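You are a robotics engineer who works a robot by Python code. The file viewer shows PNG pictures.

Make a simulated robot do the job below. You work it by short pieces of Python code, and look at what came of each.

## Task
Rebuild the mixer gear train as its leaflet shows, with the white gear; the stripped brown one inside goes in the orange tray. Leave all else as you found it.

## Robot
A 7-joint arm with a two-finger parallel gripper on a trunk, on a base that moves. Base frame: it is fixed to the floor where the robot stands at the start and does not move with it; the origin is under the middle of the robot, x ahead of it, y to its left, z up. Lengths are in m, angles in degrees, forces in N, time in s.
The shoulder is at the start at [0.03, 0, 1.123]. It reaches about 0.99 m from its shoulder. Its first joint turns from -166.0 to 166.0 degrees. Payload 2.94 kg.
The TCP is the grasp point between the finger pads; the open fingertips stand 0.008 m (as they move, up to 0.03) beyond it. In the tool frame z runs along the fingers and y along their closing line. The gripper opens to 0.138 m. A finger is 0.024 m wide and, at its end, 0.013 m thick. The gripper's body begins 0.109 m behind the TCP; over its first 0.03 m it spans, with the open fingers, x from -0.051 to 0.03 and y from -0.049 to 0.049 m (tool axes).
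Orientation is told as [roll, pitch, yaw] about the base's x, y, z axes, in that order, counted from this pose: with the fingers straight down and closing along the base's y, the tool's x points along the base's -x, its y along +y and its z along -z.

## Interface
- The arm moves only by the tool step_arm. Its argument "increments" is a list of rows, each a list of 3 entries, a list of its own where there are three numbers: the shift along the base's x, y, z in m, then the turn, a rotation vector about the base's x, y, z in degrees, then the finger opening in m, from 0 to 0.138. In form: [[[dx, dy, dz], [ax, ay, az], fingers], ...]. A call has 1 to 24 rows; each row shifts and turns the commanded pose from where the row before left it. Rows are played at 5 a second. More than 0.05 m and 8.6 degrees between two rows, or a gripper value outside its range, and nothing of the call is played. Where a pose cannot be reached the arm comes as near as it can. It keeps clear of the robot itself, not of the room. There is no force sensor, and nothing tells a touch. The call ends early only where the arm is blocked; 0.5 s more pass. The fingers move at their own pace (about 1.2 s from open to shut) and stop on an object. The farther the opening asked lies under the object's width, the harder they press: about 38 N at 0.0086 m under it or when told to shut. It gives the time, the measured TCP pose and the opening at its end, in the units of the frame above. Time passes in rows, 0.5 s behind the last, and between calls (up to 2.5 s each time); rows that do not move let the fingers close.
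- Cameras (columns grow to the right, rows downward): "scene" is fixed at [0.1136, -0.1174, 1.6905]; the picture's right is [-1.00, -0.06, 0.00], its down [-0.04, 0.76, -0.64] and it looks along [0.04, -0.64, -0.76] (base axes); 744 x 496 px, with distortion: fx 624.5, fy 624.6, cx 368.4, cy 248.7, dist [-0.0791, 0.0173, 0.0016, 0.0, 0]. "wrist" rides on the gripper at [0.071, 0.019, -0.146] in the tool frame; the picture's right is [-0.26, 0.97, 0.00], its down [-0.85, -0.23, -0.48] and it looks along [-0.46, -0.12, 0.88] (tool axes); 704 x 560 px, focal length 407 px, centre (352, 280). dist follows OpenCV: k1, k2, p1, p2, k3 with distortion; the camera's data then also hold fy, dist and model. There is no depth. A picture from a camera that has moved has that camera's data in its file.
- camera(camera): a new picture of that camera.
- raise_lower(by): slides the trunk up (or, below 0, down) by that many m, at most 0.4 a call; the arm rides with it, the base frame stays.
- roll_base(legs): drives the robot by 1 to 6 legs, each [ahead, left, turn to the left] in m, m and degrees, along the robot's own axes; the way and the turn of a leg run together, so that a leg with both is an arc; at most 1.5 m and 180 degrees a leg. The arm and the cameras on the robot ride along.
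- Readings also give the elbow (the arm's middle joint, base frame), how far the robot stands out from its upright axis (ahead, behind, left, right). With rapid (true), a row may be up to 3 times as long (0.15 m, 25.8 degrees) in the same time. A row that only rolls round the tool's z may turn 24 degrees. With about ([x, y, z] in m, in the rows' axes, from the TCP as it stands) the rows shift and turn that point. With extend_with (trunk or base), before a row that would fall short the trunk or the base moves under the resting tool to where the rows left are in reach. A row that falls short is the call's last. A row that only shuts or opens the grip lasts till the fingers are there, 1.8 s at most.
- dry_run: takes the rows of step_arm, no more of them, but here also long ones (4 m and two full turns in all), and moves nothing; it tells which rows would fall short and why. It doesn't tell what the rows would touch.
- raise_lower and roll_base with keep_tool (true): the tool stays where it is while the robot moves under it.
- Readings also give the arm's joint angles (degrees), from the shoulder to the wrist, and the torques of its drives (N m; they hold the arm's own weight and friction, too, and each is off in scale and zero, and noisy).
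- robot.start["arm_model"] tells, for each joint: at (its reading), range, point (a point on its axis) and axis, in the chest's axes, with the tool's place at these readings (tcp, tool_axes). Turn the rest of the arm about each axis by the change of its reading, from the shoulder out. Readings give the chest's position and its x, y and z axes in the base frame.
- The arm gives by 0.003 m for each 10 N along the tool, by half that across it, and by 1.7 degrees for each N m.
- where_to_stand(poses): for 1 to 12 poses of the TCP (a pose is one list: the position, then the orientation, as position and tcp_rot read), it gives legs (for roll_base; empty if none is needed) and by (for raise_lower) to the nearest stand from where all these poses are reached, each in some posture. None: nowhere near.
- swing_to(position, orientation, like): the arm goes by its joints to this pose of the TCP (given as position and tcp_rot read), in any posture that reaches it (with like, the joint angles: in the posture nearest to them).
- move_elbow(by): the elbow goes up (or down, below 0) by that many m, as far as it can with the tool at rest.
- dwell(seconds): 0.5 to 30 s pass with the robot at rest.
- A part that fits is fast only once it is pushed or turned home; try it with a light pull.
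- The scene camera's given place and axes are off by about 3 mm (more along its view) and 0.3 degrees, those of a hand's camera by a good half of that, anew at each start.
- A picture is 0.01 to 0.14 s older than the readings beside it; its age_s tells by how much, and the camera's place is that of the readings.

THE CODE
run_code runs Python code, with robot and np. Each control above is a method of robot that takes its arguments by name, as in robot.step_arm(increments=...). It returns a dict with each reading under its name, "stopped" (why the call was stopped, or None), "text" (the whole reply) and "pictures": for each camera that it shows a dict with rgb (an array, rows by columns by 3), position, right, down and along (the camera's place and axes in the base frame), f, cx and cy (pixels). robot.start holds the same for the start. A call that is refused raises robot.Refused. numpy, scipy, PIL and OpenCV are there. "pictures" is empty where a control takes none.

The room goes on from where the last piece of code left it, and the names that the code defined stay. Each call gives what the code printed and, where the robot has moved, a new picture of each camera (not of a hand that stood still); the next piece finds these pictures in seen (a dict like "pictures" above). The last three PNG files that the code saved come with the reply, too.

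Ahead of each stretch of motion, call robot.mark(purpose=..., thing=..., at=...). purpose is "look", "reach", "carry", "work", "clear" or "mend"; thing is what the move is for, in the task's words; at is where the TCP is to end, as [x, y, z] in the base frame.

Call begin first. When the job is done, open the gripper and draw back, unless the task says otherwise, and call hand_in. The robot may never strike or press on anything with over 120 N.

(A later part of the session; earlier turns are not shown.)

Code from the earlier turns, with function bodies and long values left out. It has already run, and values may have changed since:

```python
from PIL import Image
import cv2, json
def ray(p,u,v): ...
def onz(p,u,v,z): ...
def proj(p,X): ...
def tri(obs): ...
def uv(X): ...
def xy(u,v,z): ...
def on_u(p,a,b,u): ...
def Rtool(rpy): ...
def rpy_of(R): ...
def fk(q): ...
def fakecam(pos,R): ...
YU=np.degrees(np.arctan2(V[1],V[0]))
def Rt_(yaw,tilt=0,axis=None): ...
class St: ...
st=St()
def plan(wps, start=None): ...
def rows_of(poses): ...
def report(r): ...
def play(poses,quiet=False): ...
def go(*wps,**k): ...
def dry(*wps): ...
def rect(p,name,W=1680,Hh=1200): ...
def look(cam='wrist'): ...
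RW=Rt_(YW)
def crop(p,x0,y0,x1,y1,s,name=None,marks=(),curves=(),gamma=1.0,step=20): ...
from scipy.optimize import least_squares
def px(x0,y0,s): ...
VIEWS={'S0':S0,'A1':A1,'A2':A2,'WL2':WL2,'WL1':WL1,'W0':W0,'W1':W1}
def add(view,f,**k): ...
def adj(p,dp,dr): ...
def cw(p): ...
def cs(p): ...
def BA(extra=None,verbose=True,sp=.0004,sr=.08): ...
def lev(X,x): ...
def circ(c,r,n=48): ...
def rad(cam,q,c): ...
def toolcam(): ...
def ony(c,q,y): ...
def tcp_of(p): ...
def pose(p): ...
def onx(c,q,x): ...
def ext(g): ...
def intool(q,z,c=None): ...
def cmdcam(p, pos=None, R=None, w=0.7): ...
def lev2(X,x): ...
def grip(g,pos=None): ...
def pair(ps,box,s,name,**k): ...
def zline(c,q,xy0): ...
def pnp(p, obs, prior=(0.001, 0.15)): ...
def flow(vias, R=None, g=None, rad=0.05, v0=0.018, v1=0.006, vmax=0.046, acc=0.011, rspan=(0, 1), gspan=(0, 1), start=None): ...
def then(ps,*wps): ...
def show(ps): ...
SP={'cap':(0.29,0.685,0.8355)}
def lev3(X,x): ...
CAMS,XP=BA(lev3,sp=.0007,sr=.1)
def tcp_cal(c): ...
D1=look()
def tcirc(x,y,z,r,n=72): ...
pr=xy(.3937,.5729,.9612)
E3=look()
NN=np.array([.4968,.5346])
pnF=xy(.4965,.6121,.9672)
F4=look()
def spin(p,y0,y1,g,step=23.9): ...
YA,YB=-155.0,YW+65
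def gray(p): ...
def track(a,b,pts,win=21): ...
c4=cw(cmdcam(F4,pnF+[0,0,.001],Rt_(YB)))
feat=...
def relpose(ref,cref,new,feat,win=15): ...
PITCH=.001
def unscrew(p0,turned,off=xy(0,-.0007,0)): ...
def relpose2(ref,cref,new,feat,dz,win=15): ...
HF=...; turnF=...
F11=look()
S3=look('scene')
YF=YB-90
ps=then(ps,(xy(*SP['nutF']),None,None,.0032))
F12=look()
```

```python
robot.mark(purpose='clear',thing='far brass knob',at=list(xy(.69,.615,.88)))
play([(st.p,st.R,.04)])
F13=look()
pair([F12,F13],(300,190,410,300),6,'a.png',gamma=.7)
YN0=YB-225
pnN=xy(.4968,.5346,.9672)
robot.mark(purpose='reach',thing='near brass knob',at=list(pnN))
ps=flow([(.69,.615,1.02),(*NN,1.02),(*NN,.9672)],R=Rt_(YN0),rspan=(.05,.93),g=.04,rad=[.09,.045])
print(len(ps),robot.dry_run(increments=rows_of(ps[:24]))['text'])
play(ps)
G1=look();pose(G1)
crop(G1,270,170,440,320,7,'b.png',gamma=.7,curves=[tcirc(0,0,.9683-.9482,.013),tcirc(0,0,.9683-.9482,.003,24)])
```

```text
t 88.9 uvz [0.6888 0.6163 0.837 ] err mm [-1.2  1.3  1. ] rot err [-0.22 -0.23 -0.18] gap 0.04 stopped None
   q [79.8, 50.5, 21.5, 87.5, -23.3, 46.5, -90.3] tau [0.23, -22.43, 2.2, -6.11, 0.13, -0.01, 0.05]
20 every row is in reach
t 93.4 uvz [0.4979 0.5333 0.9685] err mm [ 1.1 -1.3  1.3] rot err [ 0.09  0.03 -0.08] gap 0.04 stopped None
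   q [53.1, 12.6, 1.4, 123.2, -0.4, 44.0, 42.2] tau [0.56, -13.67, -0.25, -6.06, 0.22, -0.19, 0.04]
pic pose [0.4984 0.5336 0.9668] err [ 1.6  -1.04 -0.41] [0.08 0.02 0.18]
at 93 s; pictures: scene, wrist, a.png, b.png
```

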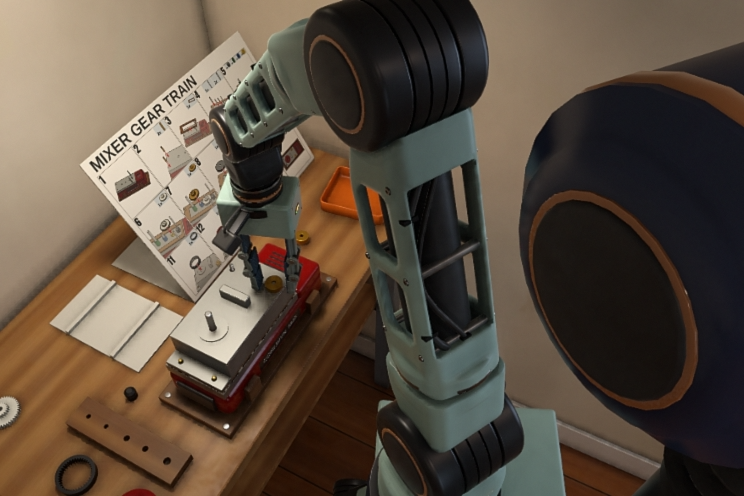

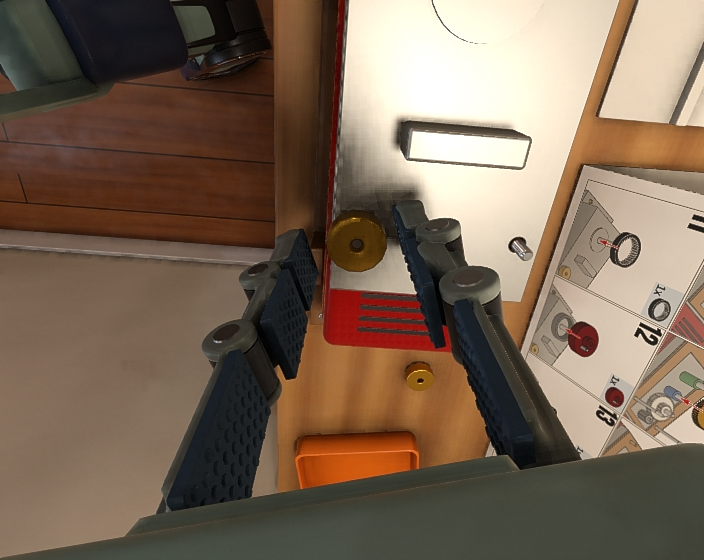

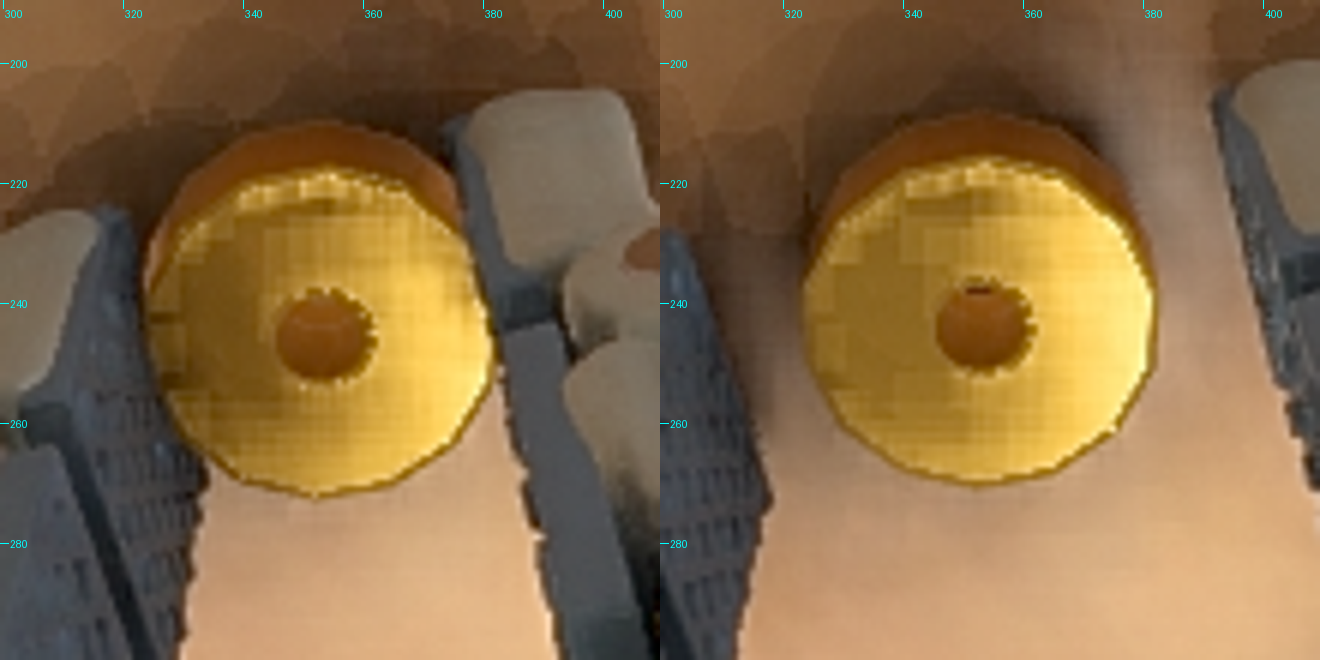

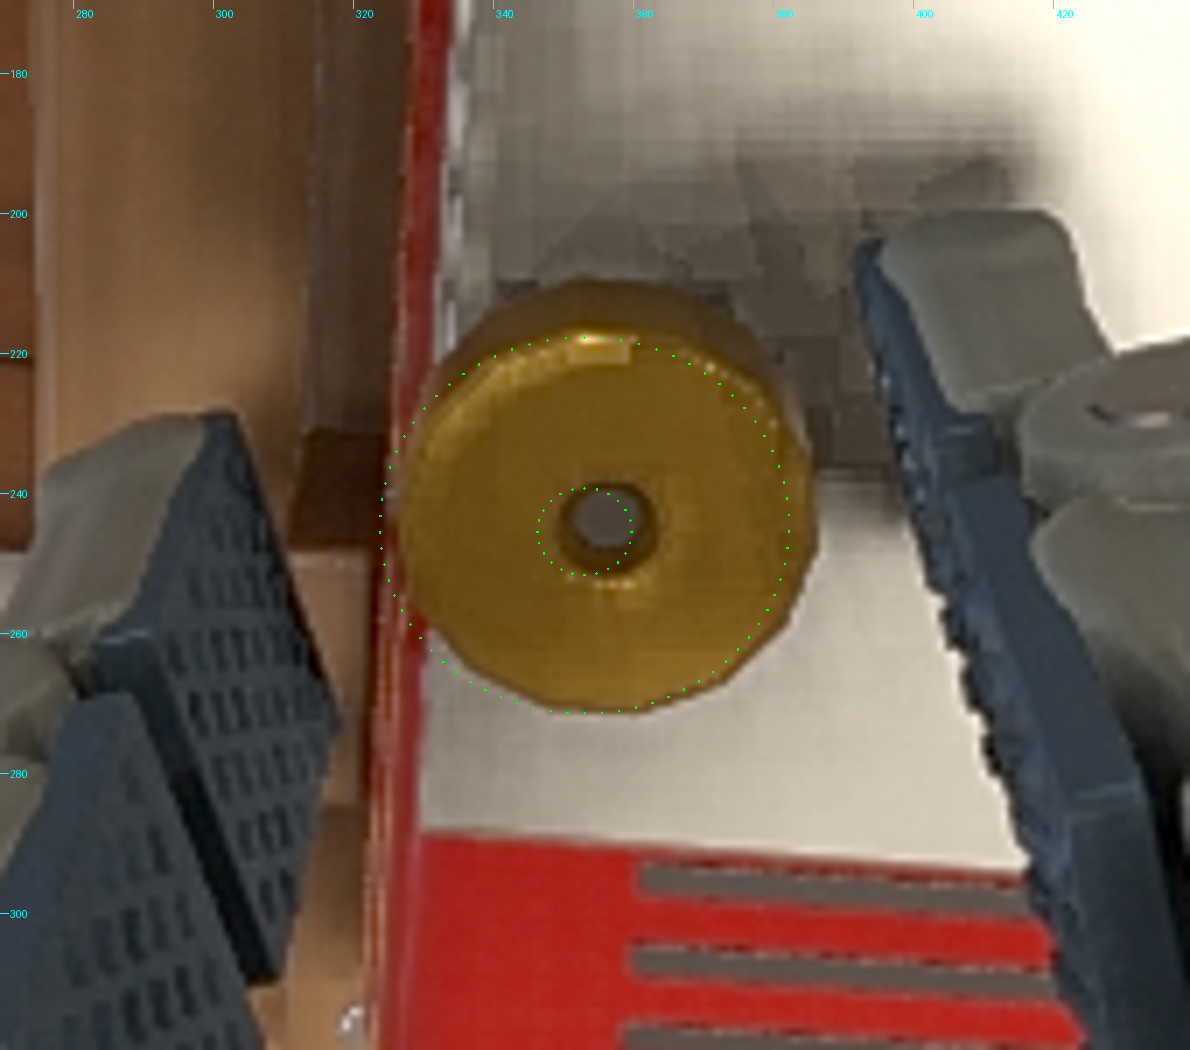

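```python
o=intool(px(270,170,7)(608,529),.0200);print(o*1e3)
pg=st.p+st.R@np.r_[o[:2],0];print(uv(pg))
pnN=xy(.4966,.5350,.9672)
robot.mark(purpose='work',thing='near brass knob',at=list(pnN+[0,0,.003]))
play([(pg,st.R,.034),(pg,st.R,.015)],quiet=True)
G2=look()
p=pnN+[0,0,.003]
play([(p,st.R,.015)]+spin(p,YN0,YB,.015));turnN=YB-YN0
G3=look();pose(G3)
pair([G2,G3],(318,205,388,275),8,'a.png',gamma=.7,step=10)
```

```text
[-0.1516  1.4981 20.    ]
[0.4964 0.5361 0.9672]
t 97.1 uvz [0.4968 0.5355 0.9689] err mm [ 0.2  0.5 -1.3] rot err [-0.18 -0.14  0.12] gap 0.0253 stopped None
   q [87.8, 16.0, 40.6, 122.9, -14.6, 45.8, -169.4] tau [0.69, -15.1, 1.88, -9.38, 0.19, -0.71, 0.01]
pic pose [0.498  0.5334 0.9685] err [ 1.37 -1.57 -1.66] [-0.11 -0.09  0.33]
at 97 s; pictures: scene, wrist, a.png
```

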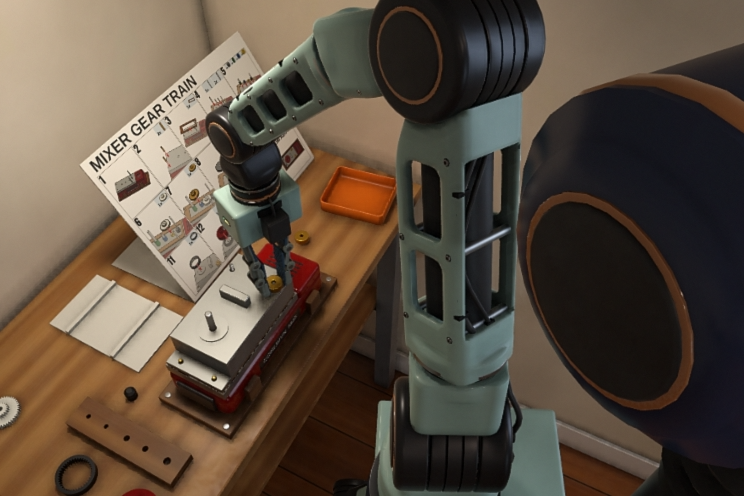

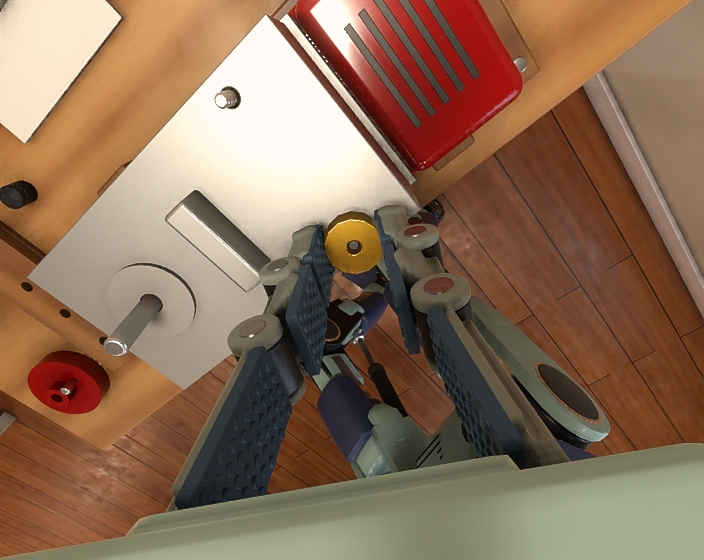

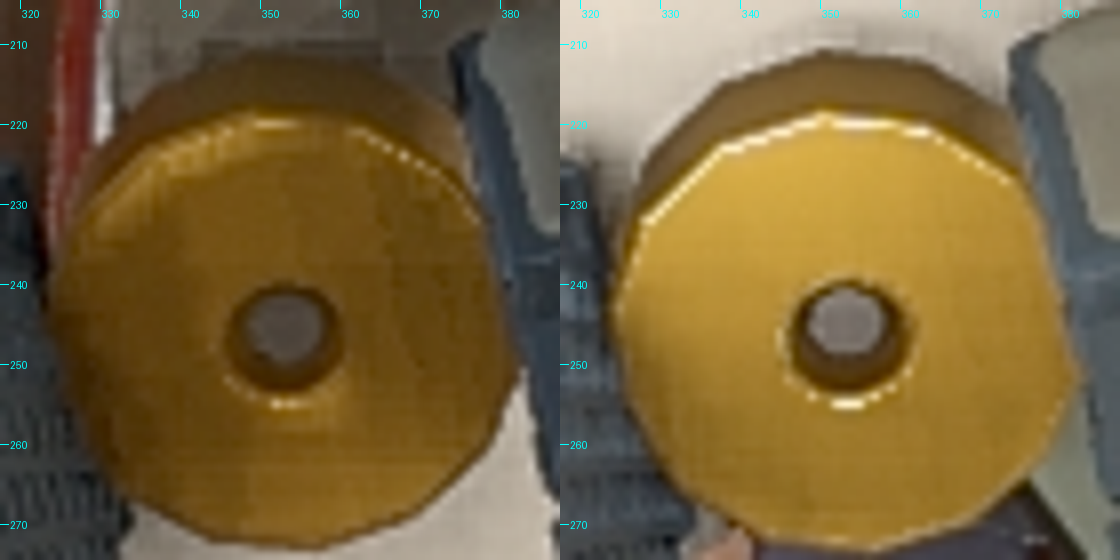

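```python
YB2=YB-12;YA2=YB2-334.5
def unscrew(p0,turned,y0,ya,yb,off=xy(0,-.0004,0)):
    p=p0+[0,0,PITCH*turned/360]
    play([(p+off,st.R,.036)]+spin(p+off,y0,ya,.036)+[(p+off,Rt_(ya),.015)],quiet=True)
    a=look();za=st.last['position'][2];qa=st.last['joint angles'];p=p+[0,0,.0045]
    play([(p,st.R,.015)]+spin(p,ya,yb,.015))
    b=look();rise=1e3*(st.last['position'][2]-za);print('   rise in stroke (reading)',round(rise,1),'J7 from',qa[6]);return a,b,turned+(yb-ya),rise
HN=[];y0=YB
for k in range(4):
    robot.mark(purpose='work',thing='near brass knob',at=list(pnN+[0,0,PITCH*turnN/360+.0045]))
    a,b,turnN,rise=unscrew(pnN,turnN,y0,YA2,YB2);y0=YB2;HN+=[b];print(turnN)
    if rise>3.6: break
pair(HN,(328,215,378,275),8,'a.png',gamma=.7,step=10)
```

```text
t 104.8 uvz [0.4966 0.5352 0.9692] err mm [-0.   0.2 -3.1] rot err [-0.22  0.04  0.02] gap 0.0263 stopped None
   q [82.0, 14.7, 33.8, 122.9, -11.5, 45.5, -160.2] tau [0.43, -16.74, 1.82, -10.75, 0.21, -0.7, 0.03]
   rise in stroke (reading) 0.6 J7 from 159.3
559.5
t 112.3 uvz [0.4963 0.5349 0.9709] err mm [-0.3 -0.1 -2.4] rot err [-0.36  0.02  0.12] gap 0.0246 stopped None
   q [79.6, 14.4, 31.3, 122.6, -10.7, 45.8, -161.0] tau [-0.26, -15.63, 1.87, -9.9, 0.31, -0.87, 0.11]
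   rise in stroke (reading) 1.5 J7 from 158.2
894.0
t 119.8 uvz [0.4959 0.5336 0.9712] err mm [-0.7 -1.4 -3. ] rot err [ 0.04 -0.28  0.02] gap 0.0271 stopped None
   q [78.2, 13.8, 29.5, 122.9, -9.7, 45.4, -161.9] tau [0.09, -16.81, 2.06, -11.04, 0.39, -1.15, 0.01]
   rise in stroke (reading) 0.5 J7 from 157.7
1228.5
t 127.3 uvz [0.4955 0.535  0.9768] err mm [-1.1  0.   1.7] rot err [ 0.08 -0.56  0.02] gap 0.0251 stopped None
   q [76.5, 13.1, 27.8, 122.6, -8.9, 45.9, -162.4] tau [0.09, -12.96, 0.3, -6.52, 0.22, -0.21, 0.1]
   rise in stroke (reading) 5.8 J7 from 157.6
1563.0
at 127 s; pictures: scene, wrist, a.png
```

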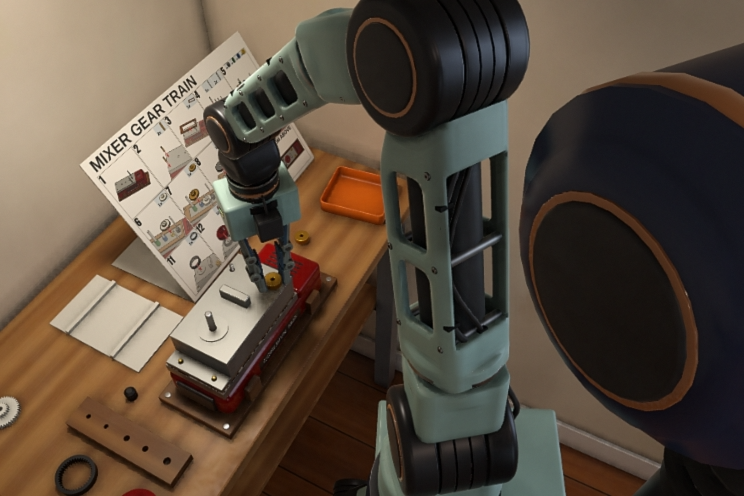

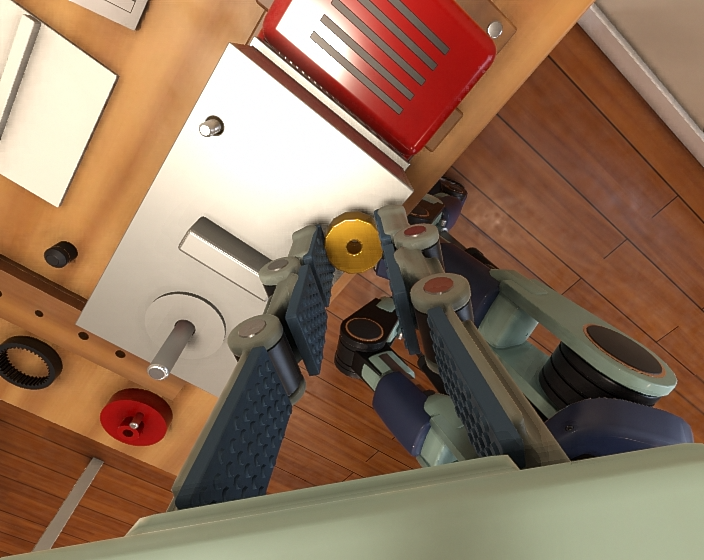

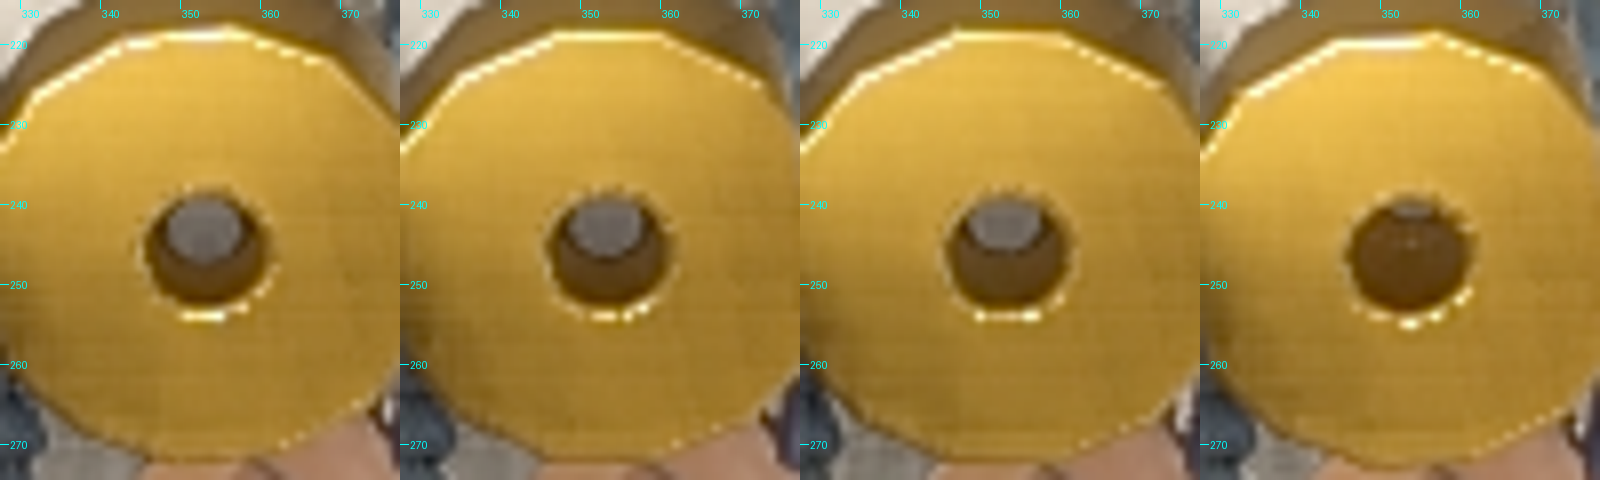

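```python
SP['nutN']=(0.69,0.537,0.8360)
robot.mark(purpose='carry',thing='near brass knob',at=list(xy(*SP['nutN'])))
ps=plan([(st.p+[0,0,.014],None,None,.007)])
u0,v0,z0=uv(st.p)
ps+=flow([(u0,v0,1.005),(.69,.537,.99),(.69,.537,.842)],R=Rt_(YF),rspan=(.05,.88),rad=[.015,.06],start=ps[-1],v0=.01)
ps=then(ps,(xy(*SP['nutN']),None,None,.0032))
print(len(ps));play(ps)
G5=look();pose(G5)
robot.mark(purpose='clear',thing='near brass knob',at=list(xy(.69,.537,.88)))
play([(st.p,st.R,.04)])
G6=look()
pair([G5,G6],(300,190,410,300),6,'a.png',gamma=.7)
YM=YU+.43;RM=Rt_(YM);HC=np.array([.4507,.5735])
robot.mark(purpose='reach',thing='cover',at=list(xy(*HC,.9655)))
ps=flow([(.69,.537,1.02),(*HC,1.02),(*HC,.9655)],R=RM,rspan=(.08,.8),g=.028,gspan=(.4,.8),rad=[.09,.04])
print(len(ps));play(ps)
H1=look();pose(H1)
```

```text
18
t 131.2 uvz [0.6902 0.5383 0.8373] err mm [0.2 1.3 1.3] rot err [-0.09  0.04 -0.08] gap 0.0251 stopped None
   q [74.3, 42.1, 4.0, 100.8, -4.4, 37.2, -109.1] tau [0.52, -21.07, 0.1, -5.59, 0.1, -0.12, 0.05]
pic pose [0.6905 0.5372 0.8375] err [0.51 0.16 1.49] [-0.02  0.    0.27]
t 132.0 uvz [0.6903 0.5383 0.8374] err mm [0.3 1.3 1.4] rot err [ 0.    0.   -0.08] gap 0.0401 stopped None
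   q [74.3, 42.1, 4.0, 100.8, -4.4, 37.2, -109.1] tau [0.54, -20.72, 0.14, -5.71, 0.12, -0.04, 0.08]
14
t 135.2 uvz [0.4497 0.5749 0.9655] err mm [-1.   1.4  0. ] rot err [-0.2   0.2  -0.31] gap 0.0275 stopped None
   q [42.5, 15.5, -0.6, 119.4, 0.4, 45.3, -19.8] tau [0.93, -14.97, -0.23, -6.22, 0.24, -0.11, 0.05]
pic pose [0.4499 0.5762 0.9654] err [-0.84  2.74 -0.09] [-0.26  0.18  0.01]
at 135 s; pictures: scene, wrist, a.png
```

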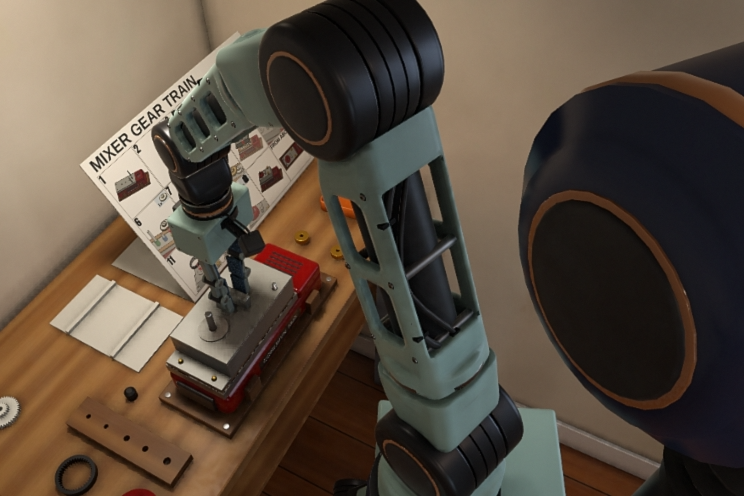

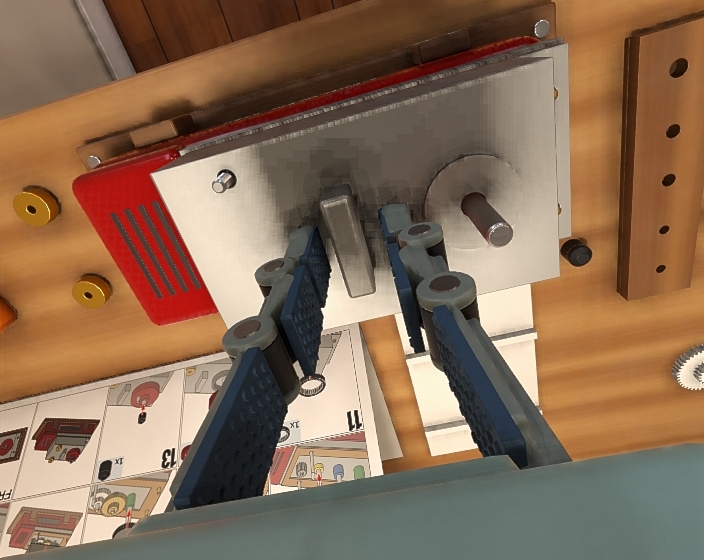

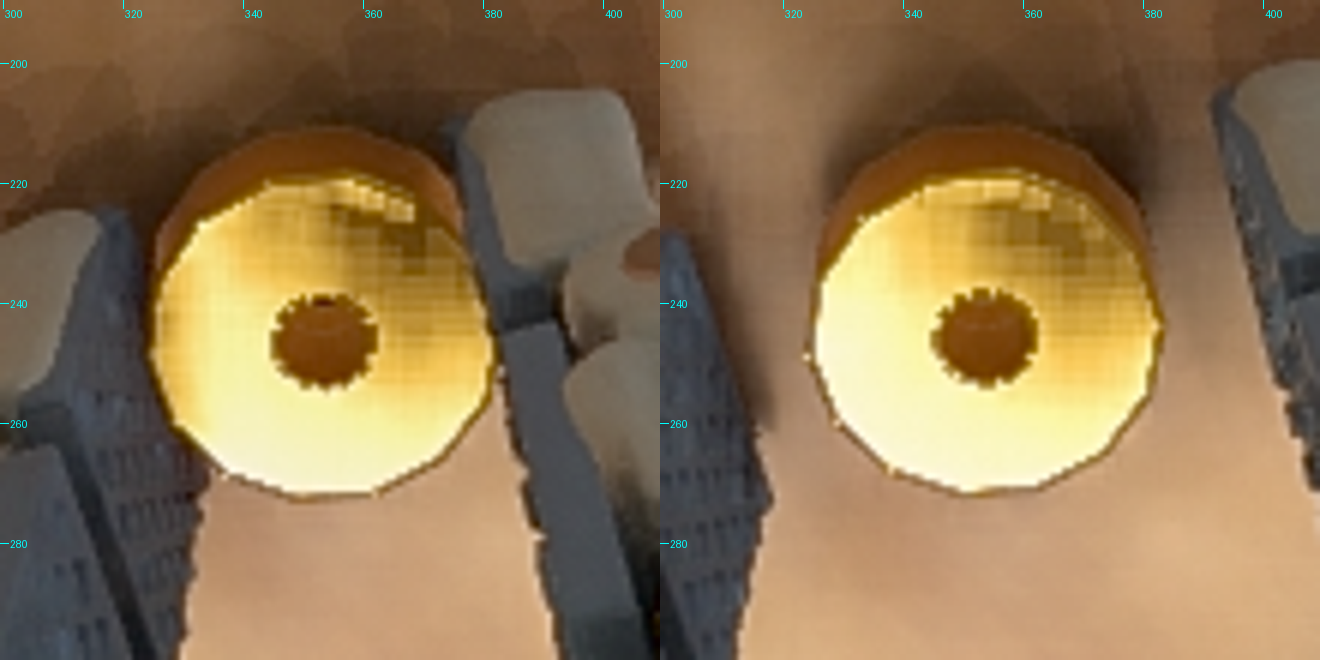

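```python
crop(H1,130,0,600,330,4,'a.png',gamma=.8)
c=CAMS['C3'];f=px(260,0,4)
print('flange bottom',uv(zline(c,f(1268,560),XP['fFm'])),'gasket bottom',uv(zline(c,f(1242,556),XP['fFm'])))
```

```text
flange bottom [0.3322 0.6226 0.8883] gasket bottom [0.3319 0.6228 0.8855]
at 135 s; pictures: a.png
```

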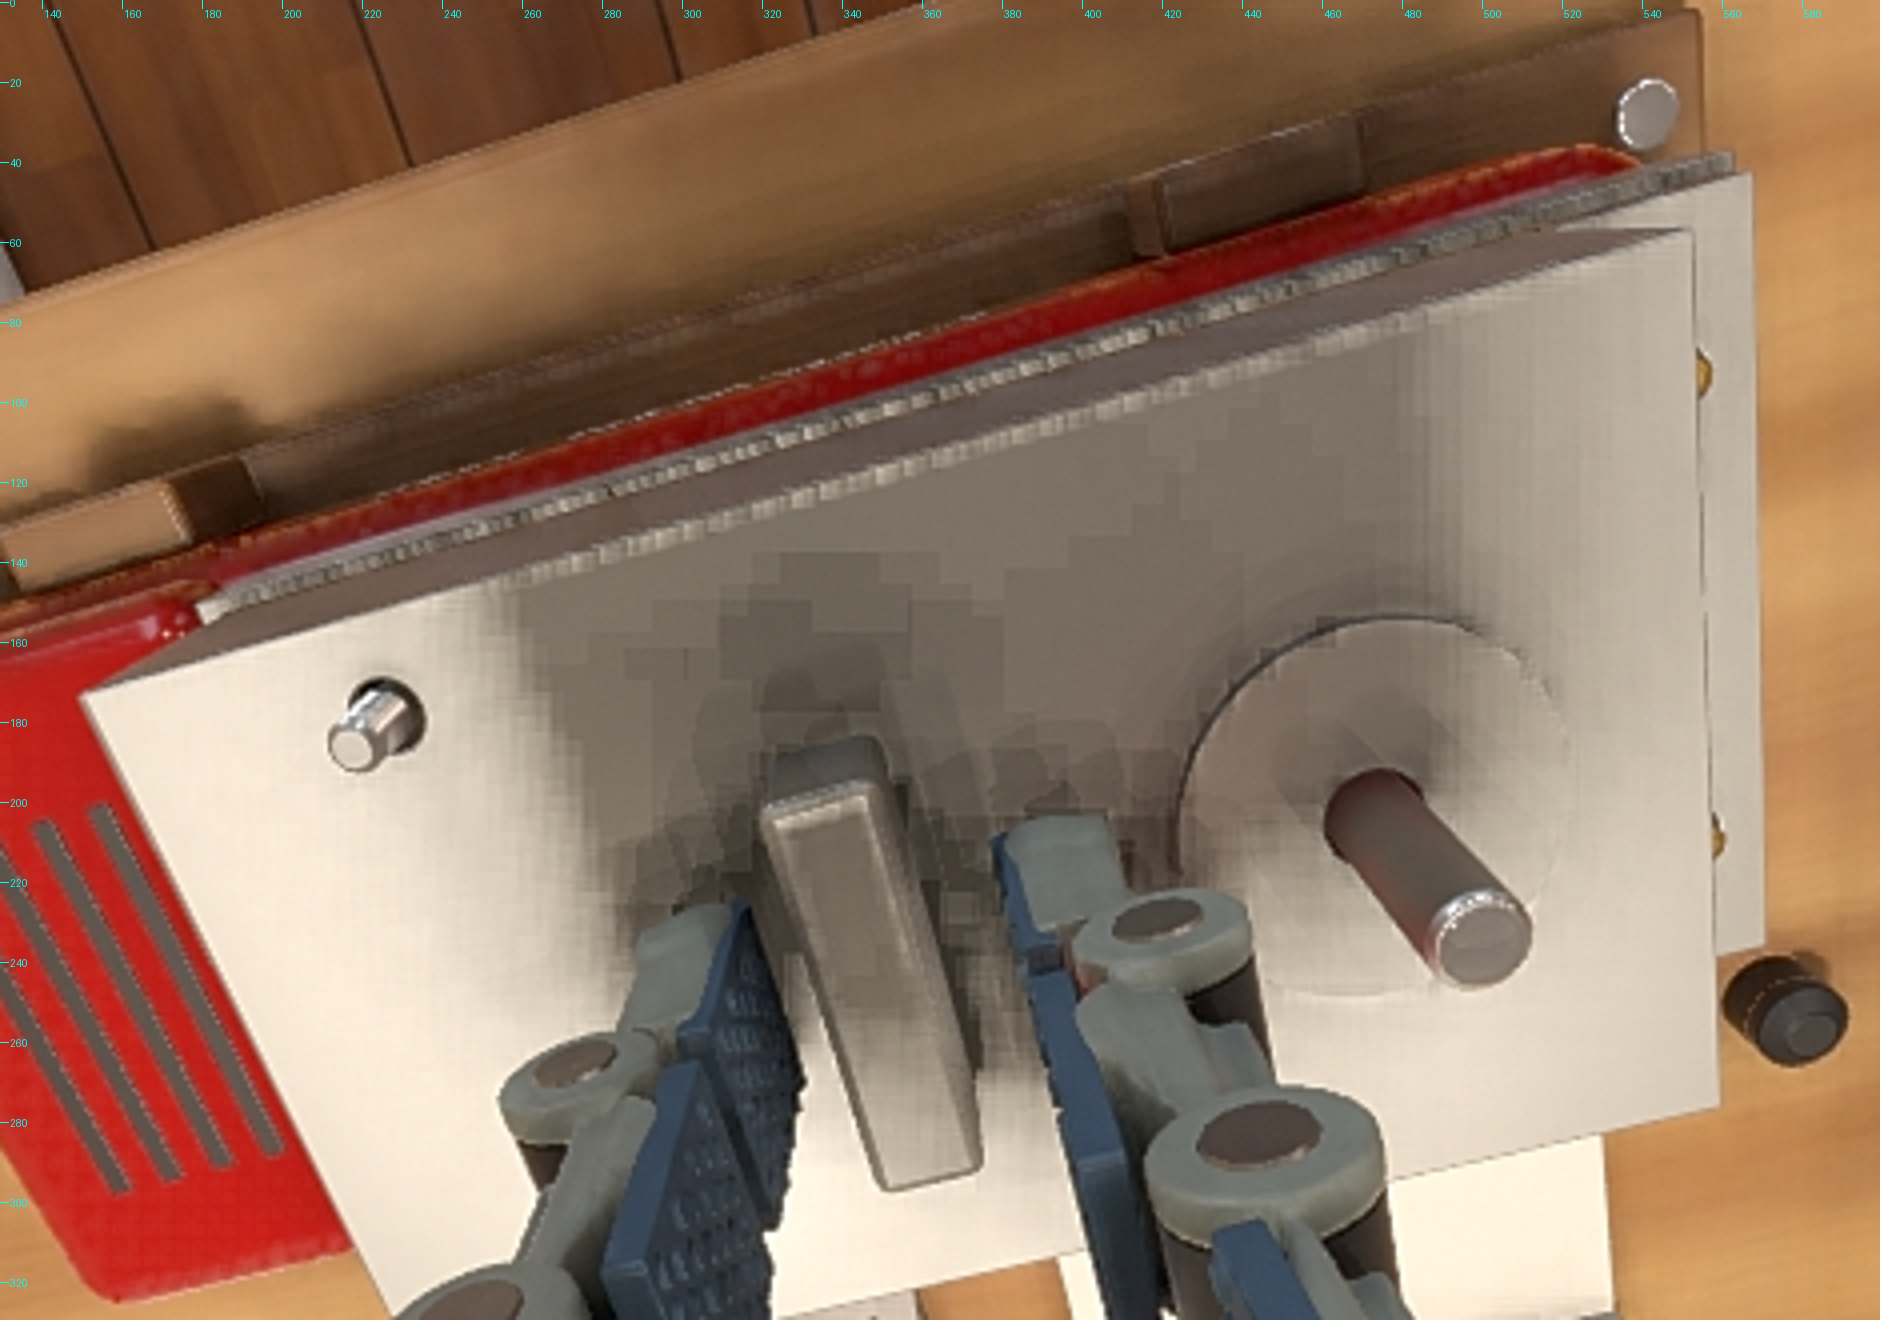

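```python
VIEWS['H1']=cmdcam(H1,w=.5)
add('H1',px(130,0,4),cNp=(79,696),cNm=(1692,231),cFm=(1719,1106),fNm=(1751,172),fFm=(1764,944),sNm=(1647,113),hNp=(766,817),hNm=(873,787),hFp=(886,1191),hFm=(981,1168),shaft=(1484,945),studN=(351,747))
VIEWS['D1']=cmdcam(D1,xy(.3935,.5734,.963),RW,.5);VIEWS['E3']=cmdcam(E3,pr+[0,0,.0555],RW,.5)
add('D1',px(230,150,5),shaft=(627,637),cFm=(268,865),rk5=(915,989),rkT=(1026,848),rkB=(1009,799),pin=(570,393))
crop(G3,20,0,560,400,3,'a.png',gamma=.8)
crop(G1,380,100,680,330,5,'b.png',gamma=.8)
```

```text
at 135 s; pictures: a.png, b.png
```

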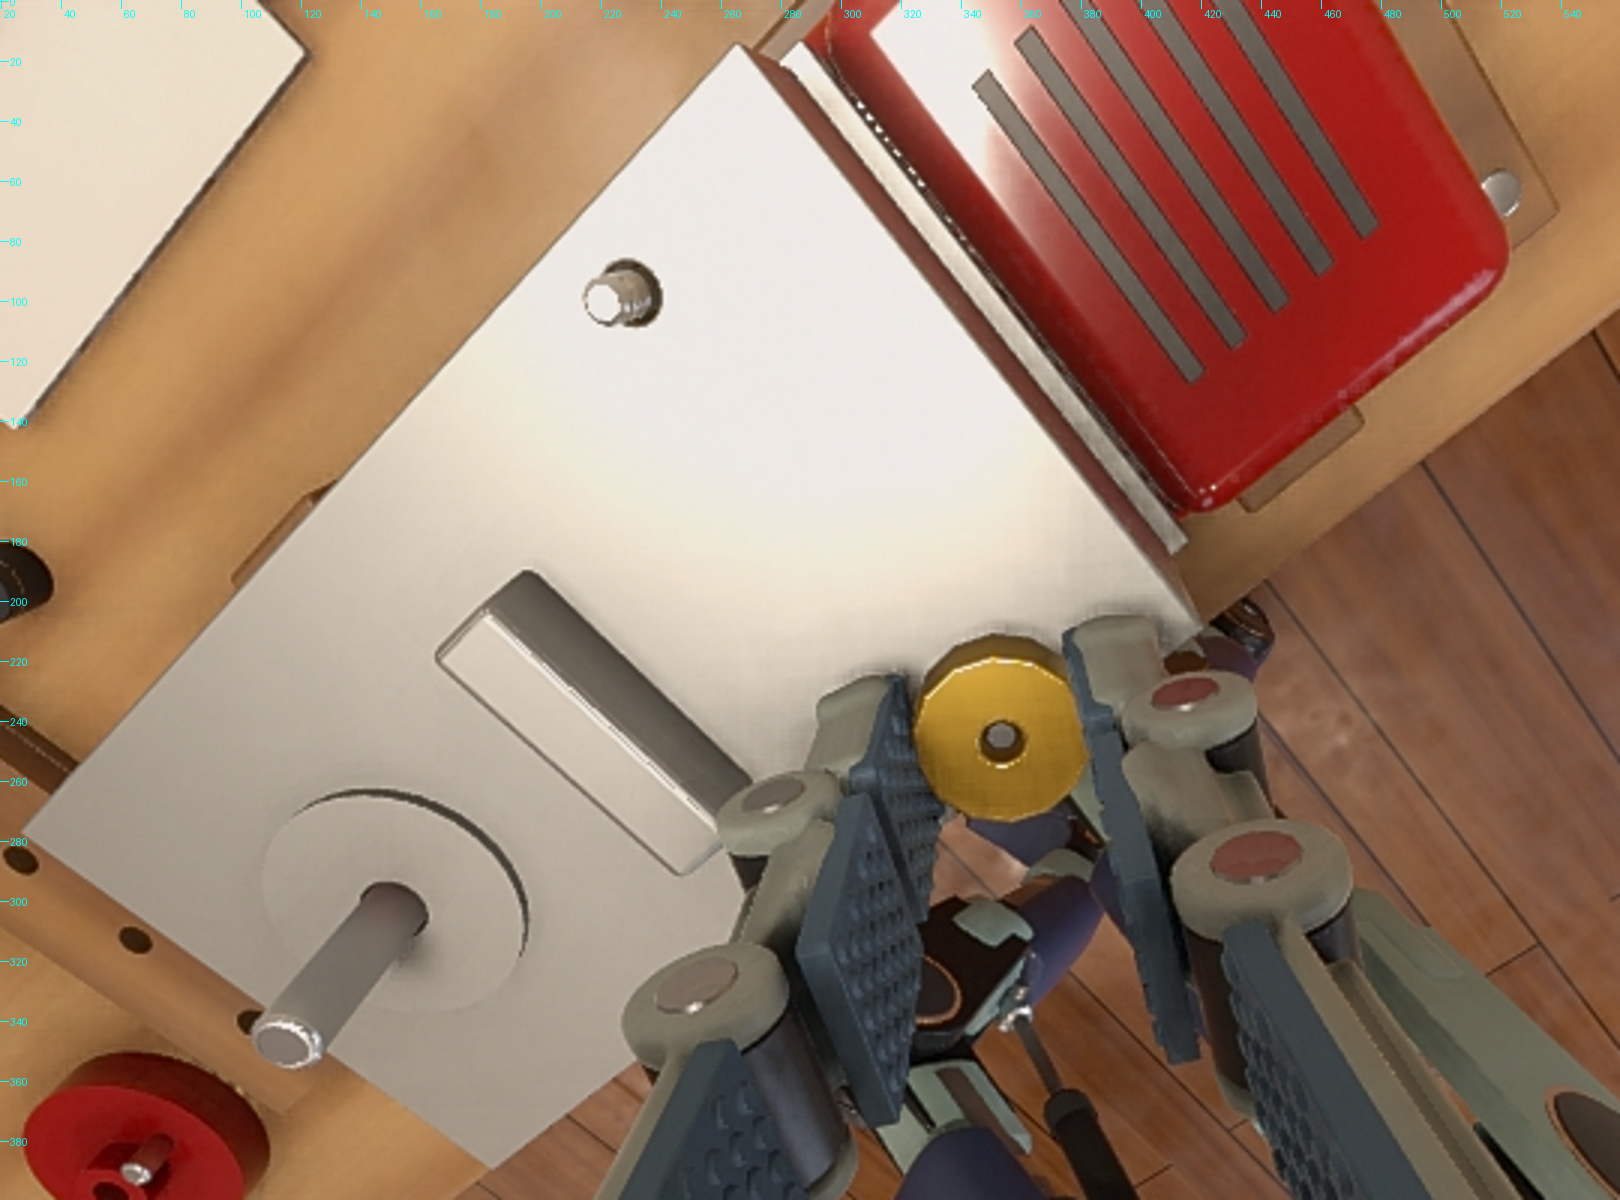

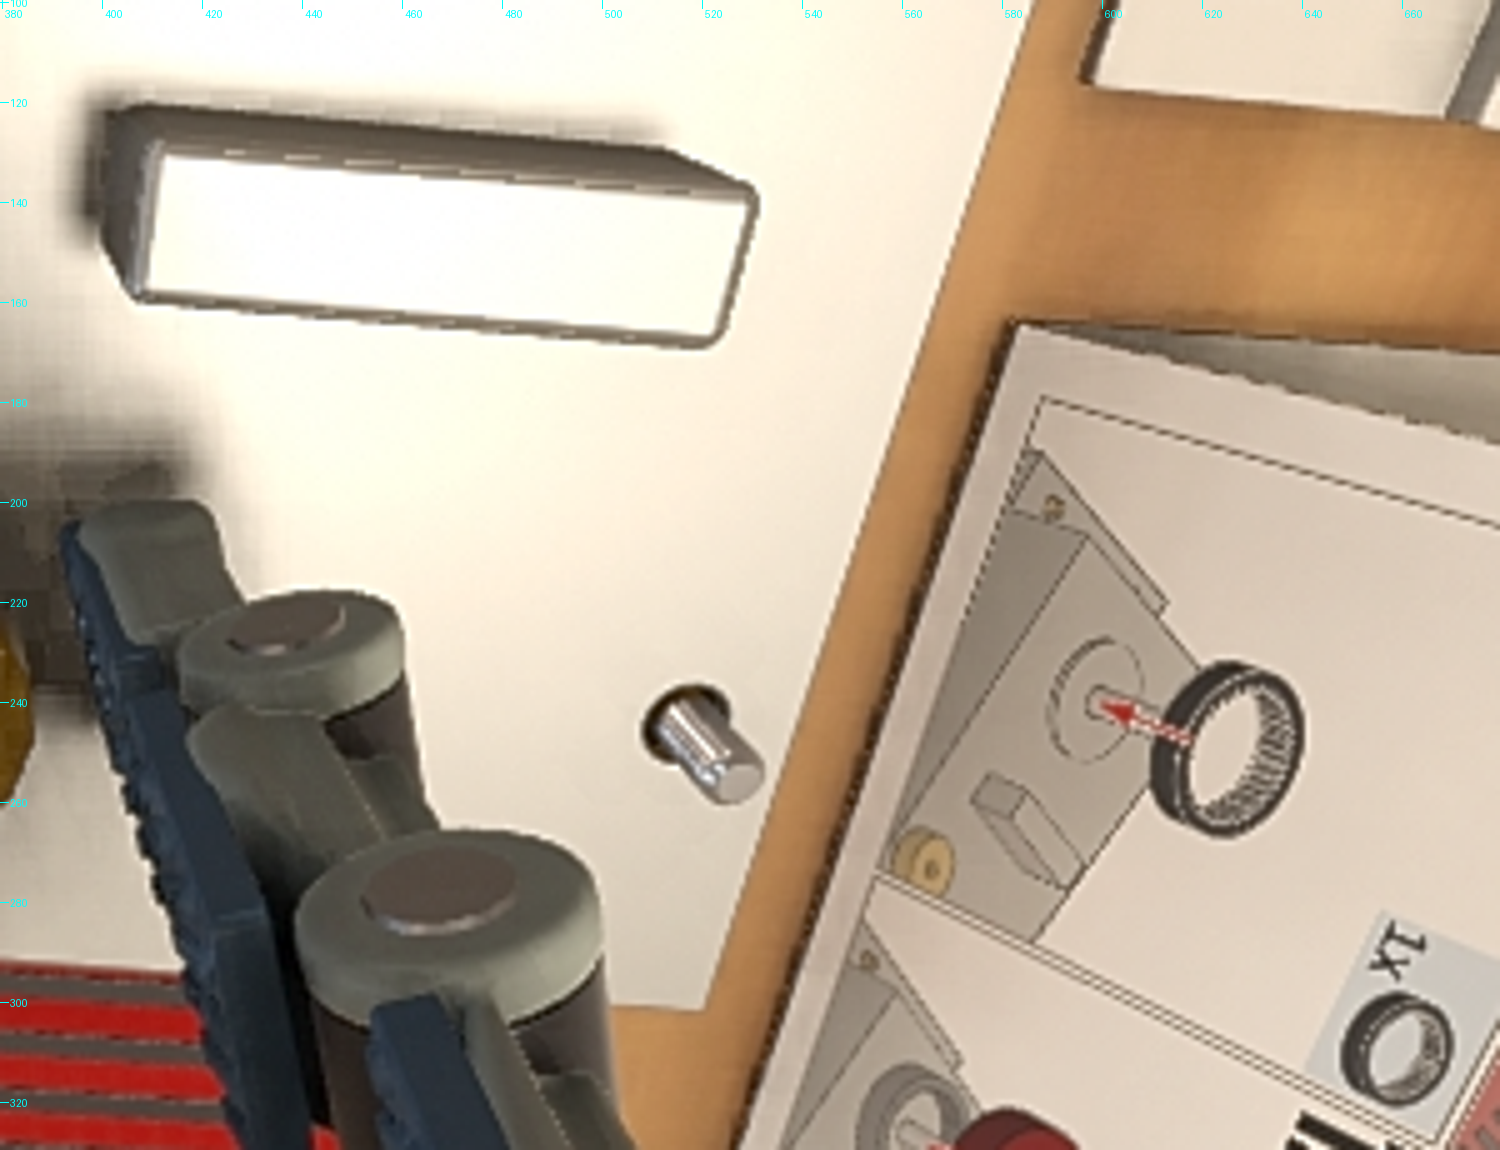

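```python
VIEWS['G3']=cmdcam(G3,pnN+[0,0,.0012],Rt_(YB),.5);VIEWS['G1']=cmdcam(G1,xy(*NN,.968),Rt_(YN0),.4)
add('G3',px(20,0,3),cFp=(738,43),cFm=(20,831),cNm=(493,1169),studF=(602,302),shaft=(286,1044),mNp=(308,53),sNp=(1499,192),rk3=(21,860),rk4=(135,940),studN=(1001,736))
add('G1',px(380,100,5),studF=(741,783),cFp=(704,1010),mNp=(1093,85))
add('G1',px(270,170,7),nutN=(608,529),studN=(608,520))
add('E3',px(260,140,4),shaft=(1129-760,348),rk5=(1337-760,704),rk4=(1185-760,739))
def lev4(X,x): return lev3(X,x)+[(X['studF'][2]-X['studN'][2])/.0002,(X['cNp'][2]-X['cNm'][2])/.0002]+list((X['studF']-X['nutF'])[:2]/.0002)+list((X['studN']-X['nutN'])[:2]/.0002)+list((X['shaft']-X['cap'])[:2]/.0002)
CAMS,XP=BA(lev4,sp=.0007,sr=.1)
for v in ('H1','G1','G3','D1'):
    t,R=tcp_cal(CAMS[v]);print(v,uv(t),rpy_of(R))
print(YM)
```

```text
wrist [-0.5388  0.4041  0.4999] [-0.1042  0.1379 -0.2597] +- [0.2238 0.5808 0.885 ] [0.0577 0.0606 0.0817]
scene [-1.1171 -1.1639 -0.2706] [ 0.0282  0.0542 -0.4023] cost 61.83510785289825 196
A1 [ 0.6502  0.1443 -0.2246] [ 0.1322  0.0189 -0.0643]
A2 [-0.1391  0.5246 -0.1528] [0.0555 0.1264 0.0248]
B1 [ 0.0922 -0.6654  0.2545] [-0.0435 -0.0817  0.0099]
C3 [ 0.0089 -0.0354 -0.1946] [ 0.0033 -0.0084  0.0087]
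D1 [-0.4442 -0.8993 -0.8095] [-0.0852 -0.128   0.0011]
E3 [0.2501 0.464  0.0561] [-0.0324  0.0364 -0.0104]
G1 [-0.5083 -0.1086 -0.0736] [-0.0171 -0.0446  0.0216]
G3 [-0.9737 -0.3029  0.389 ] [ 0.0509  0.0665 -0.0522]
H1 [ 0.1001 -0.0815  0.022 ] [-0.0296  0.1125  0.0839]
W0 [-0.2208 -0.0655  0.0991] [ 0.0284 -0.0646 -0.0156]
WL2 [-0.2944  0.0281  0.1433] [-0.0128 -0.0918 -0.0109]
nutF [0.4964 0.6127 0.9476] [('A2', [-0.0, 0.0]), ('A1', [-0.2, 0.2]), ('WL2', [0.0, -0.0]), ('S0', [0.2, 0.1]), ('B1', [0.1, 0.0])]
hFp [0.4564 0.5963 0.9524] [('A2', [-0.3, 0.1]), ('A1', [-0.1, -0.2]), ('B1', [0.3, -0.1]), ('H1', [0.1, 0.2])]
hNp [0.4568 0.5504 0.9524] [('A2', [-0.0, -0.2]), ('A1', [-0.2, 0.3]), ('B1', [-0.2, 0.2]), ('H1', [-0.1, -0.6])]
hNm [0.4456 0.5503 0.9523] [('A2', [0.1, -0.0]), ('A1', [0.1, 0.8]), ('B1', [-0.0, -0.3]), ('H1', [-0.0, -0.2])]
hFm [0.4453 0.5961 0.9524] [('A2', [-0.1, -0.1]), ('A1', [0.6, -0.3]), ('B1', [-0.2, 0.1]), ('H1', [-0.2, 0.1])]
pin [0.4104 0.5733 0.9636] [('A2', [-0.1, -0.0]), ('S0', [-0.0, -0.0]), ('B1', [0.2, 0.2]), ('D1', [-0.1, -0.2])]
cap [0.3935 0.5732 0.9818] [('A2', [0.2, 0.4]), ('S0', [-0.6, -0.3]), ('B1', [0.0, -0.5])]
cFm [0.3558 0.6224 0.9326] [('A2', [-0.0, 0.3]), ('S0', [-0.0, -0.1]), ('H1', [-0.1, 0.1]), ('D1', [-0.2, 0.5]), ('G3', [0.6, -0.0])]
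fFm [0.3325 0.6223 0.8941] [('A2', [-0.0, -0.3]), ('S0', [-0.4, -0.2]), ('C3', [0.0, -0.0]), ('H1', [0.2, -0.0])]
mNp [0.4457 0.7032 0.8053] [('A2', [-0.2, -0.1]), ('A1', [-0.0, 0.1]), ('S0', [1.2, 0.2]), ('B1', [-0.0, -0.1]), ('G3', [-0.4, 0.2]), ('G1', [-0.0, 0.1])]
nutN [0.4969 0.5347 0.9477] [('A1', [0.0, -0.1]), ('S0', [0.2, 0.1]), ('G1', [0.0, -0.0])]
cFp [0.528  0.6235 0.9326] [('A1', [0.0, -0.4]), ('WL2', [-0.0, 0.0]), ('S0', [0.2, -0.0]), ('G3', [-0.2, -0.0]), ('G1', [0.0, 0.1])]
cNm [0.3566 0.5231 0.9326] [('A1', [0.2, 0.6]), ('S0', [-0.1, 0.1]), ('H1', [-0.3, -0.1]), ('G3', [0.1, -0.1])]
fNm [0.3334 0.523  0.8942] [('A1', [-0.0, -0.8]), ('S0', [-0.3, 0.1]), ('H1', [0.2, 0.2])]
sNm [0.3141 0.5174 0.8181] [('A1', [-0.3, -0.1]), ('S0', [0.3, 0.1]), ('W0', [-0.1, -0.2]), ('H1', [0.3, 0.0])]
mNm [0.3265 0.703  0.8054] [('A1', [0.1, -0.2]), ('S0', [-0.5, -0.0]), ('B1', [0.0, 0.1]), ('C3', [-0.0, -0.1])]
rk5 [0.2301 0.5626 0.8177] [('A1', [1.4, -1.4]), ('S0', [0.1, -0.3]), ('A2', [-0.2, 0.1]), ('B1', [-0.2, 0.1]), ('C3', [-0.4, -0.1]), ('D1', [0.0, 0.2]), ('E3', [-0.0, -0.1])]
rk4 [0.2292 0.6023 0.8176] [('A1', [-0.8, 0.2]), ('S0', [0.3, -0.1]), ('A2', [0.3, 0.2]), ('B1', [0.0, 0.2]), ('C3', [0.1, 0.1]), ('G3', [0.1, -0.1]), ('E3', [0.1, 0.1])]
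mFm [0.3253 0.9022 0.8054] [('WL2', [-0.2, 0.0]), ('S0', [-0.4, 0.1]), ('A2', [0.4, -0.1]), ('A1', [-0.1, -0.2]), ('B1', [-0.2, 0.1])]
cNp [0.5287 0.5242 0.9326] [('S0', [-0.3, 0.1]), ('H1', [-0.1, -0.0])]
sNp [0.6244 0.5202 0.818 ] [('S0', [-0.0, -0.0]), ('W0', [0.0, 0.2]), ('G3', [0.0, 0.0])]
mFp [0.4444 0.9033 0.8054] [('S0', [-0.1, 0.0]), ('A2', [-0.0, -0.2]), ('A1', [0.2, 0.2])]
rk3 [0.2288 0.6373 0.8177] [('S0', [0.1, 0.1]), ('A2', [0.1, -0.0]), ('B1', [-0.0, 0.1]), ('G3', [-0.0, -0.1])]
rk2 [0.228  0.6775 0.8177] [('S0', [0.1, 0.1]), ('A2', [-0.1, 0.1])]
rk1 [0.2274 0.712  0.8177] [('S0', [0.3, 0.1]), ('A2', [0.4, -0.0]), ('A1', [0.0, 0.1]), ('C3', [-0.2, 0.0])]
wg [0.1699 0.8443 0.8171] [('A1', [-0.2, 0.2]), ('S0', [-0.2, -0.1]), ('B1', [0.1, -0.3]), ('C3', [0.1, 0.1])]
sFm [0.3138 0.6279 0.8181] [('C3', [-0.0, 0.0]), ('S0', [0.1, -0.1])]
rkT [0.255  0.5385 0.8176] [('C3', [0.0, 0.3]), ('A2', [-0.5, -0.0]), ('D1', [-0.2, 0.3])]
rkB [0.2549 0.5385 0.8012] [('C3', [0.2, -0.3]), ('A2', [0.2, -0.1]), ('D1', [-0.0, -0.2])]
rib [0.3262 0.7613 0.8138] [('C3', [0.1, -0.0]), ('B1', [0.0, 0.2]), ('A1', [-0.3, 0.1])]
shaft [0.3935 0.5732 0.9726] [('H1', [-0.1, -0.1]), ('D1', [0.4, -0.4]), ('G3', [-0.8, -0.1]), ('E3', [0.0, 0.1])]
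studN [0.4969 0.5347 0.9461] [('H1', [0.2, 0.4]), ('G3', [0.3, 0.0]), ('G1', [-0.1, -0.1])]
studF [0.4963 0.6128 0.9461] [('G3', [0.1, 0.0]), ('G1', [0.1, 0.0])]
H1 [0.4499 0.575  0.9654] [  0.2164   0.0663 -23.4095]
G1 [0.4977 0.5333 0.9673] [  0.0186  -0.0175 -93.7568]
G3 [0.4968 0.5349 0.9679] [  0.1085   0.0075 131.4218]
D1 [0.3936 0.5739 0.9638] [-0.19   -0.0391 66.198 ]
-23.39289949252941
at 135 s; pictures: none, as the robot has not moved
```

```python
pc=xy(.4515,.5728,.9655)
robot.mark(purpose='work',thing='cover',at=list(pc+[0,0,.1]))
play([(pc,RM,.02),(pc,RM,.0)])
H2=look();pose(H2)
go((pc+[0,0,.009],RM,None,.003),(pc+[0,0,.024],RM,None,.005))
H3=look();pose(H3)
Image.fromarray(np.vstack([np.array(crop(p,130,0,600,300,3,gamma=.8)) for p in (H2,H3)])).save('a.png')
```

```text
t 136.0 uvz [0.4505 0.5736 0.967 ] err mm [-1.   0.8  1.5] rot err [-0.1   0.3  -0.31] gap 0.0134 stopped None
   q [42.8, 15.2, -0.6, 119.8, 0.5, 45.2, -20.2] tau [0.41, -14.41, -0.43, -6.62, 0.08, -0.1, 0.09]
pic pose [0.4505 0.5744 0.9668] err [-0.96  1.57  1.31] [-0.09  0.27  0.01]
t 137.6 uvz [0.4506 0.573  0.9902] err mm [-0.9  0.2  0.7] rot err [-0.2   0.1  -0.31] gap 0.0134 stopped None
   q [42.6, 12.7, -0.9, 118.4, 0.3, 49.0, -20.0] tau [0.5, -15.83, -0.32, -7.97, 0.17, -0.03, 0.06]
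pic pose [0.4517 0.5734 0.9895] err [0.2  0.64 0.04] [-0.27  0.07 -0.09]
at 138 s; pictures: scene, wrist, a.png
```

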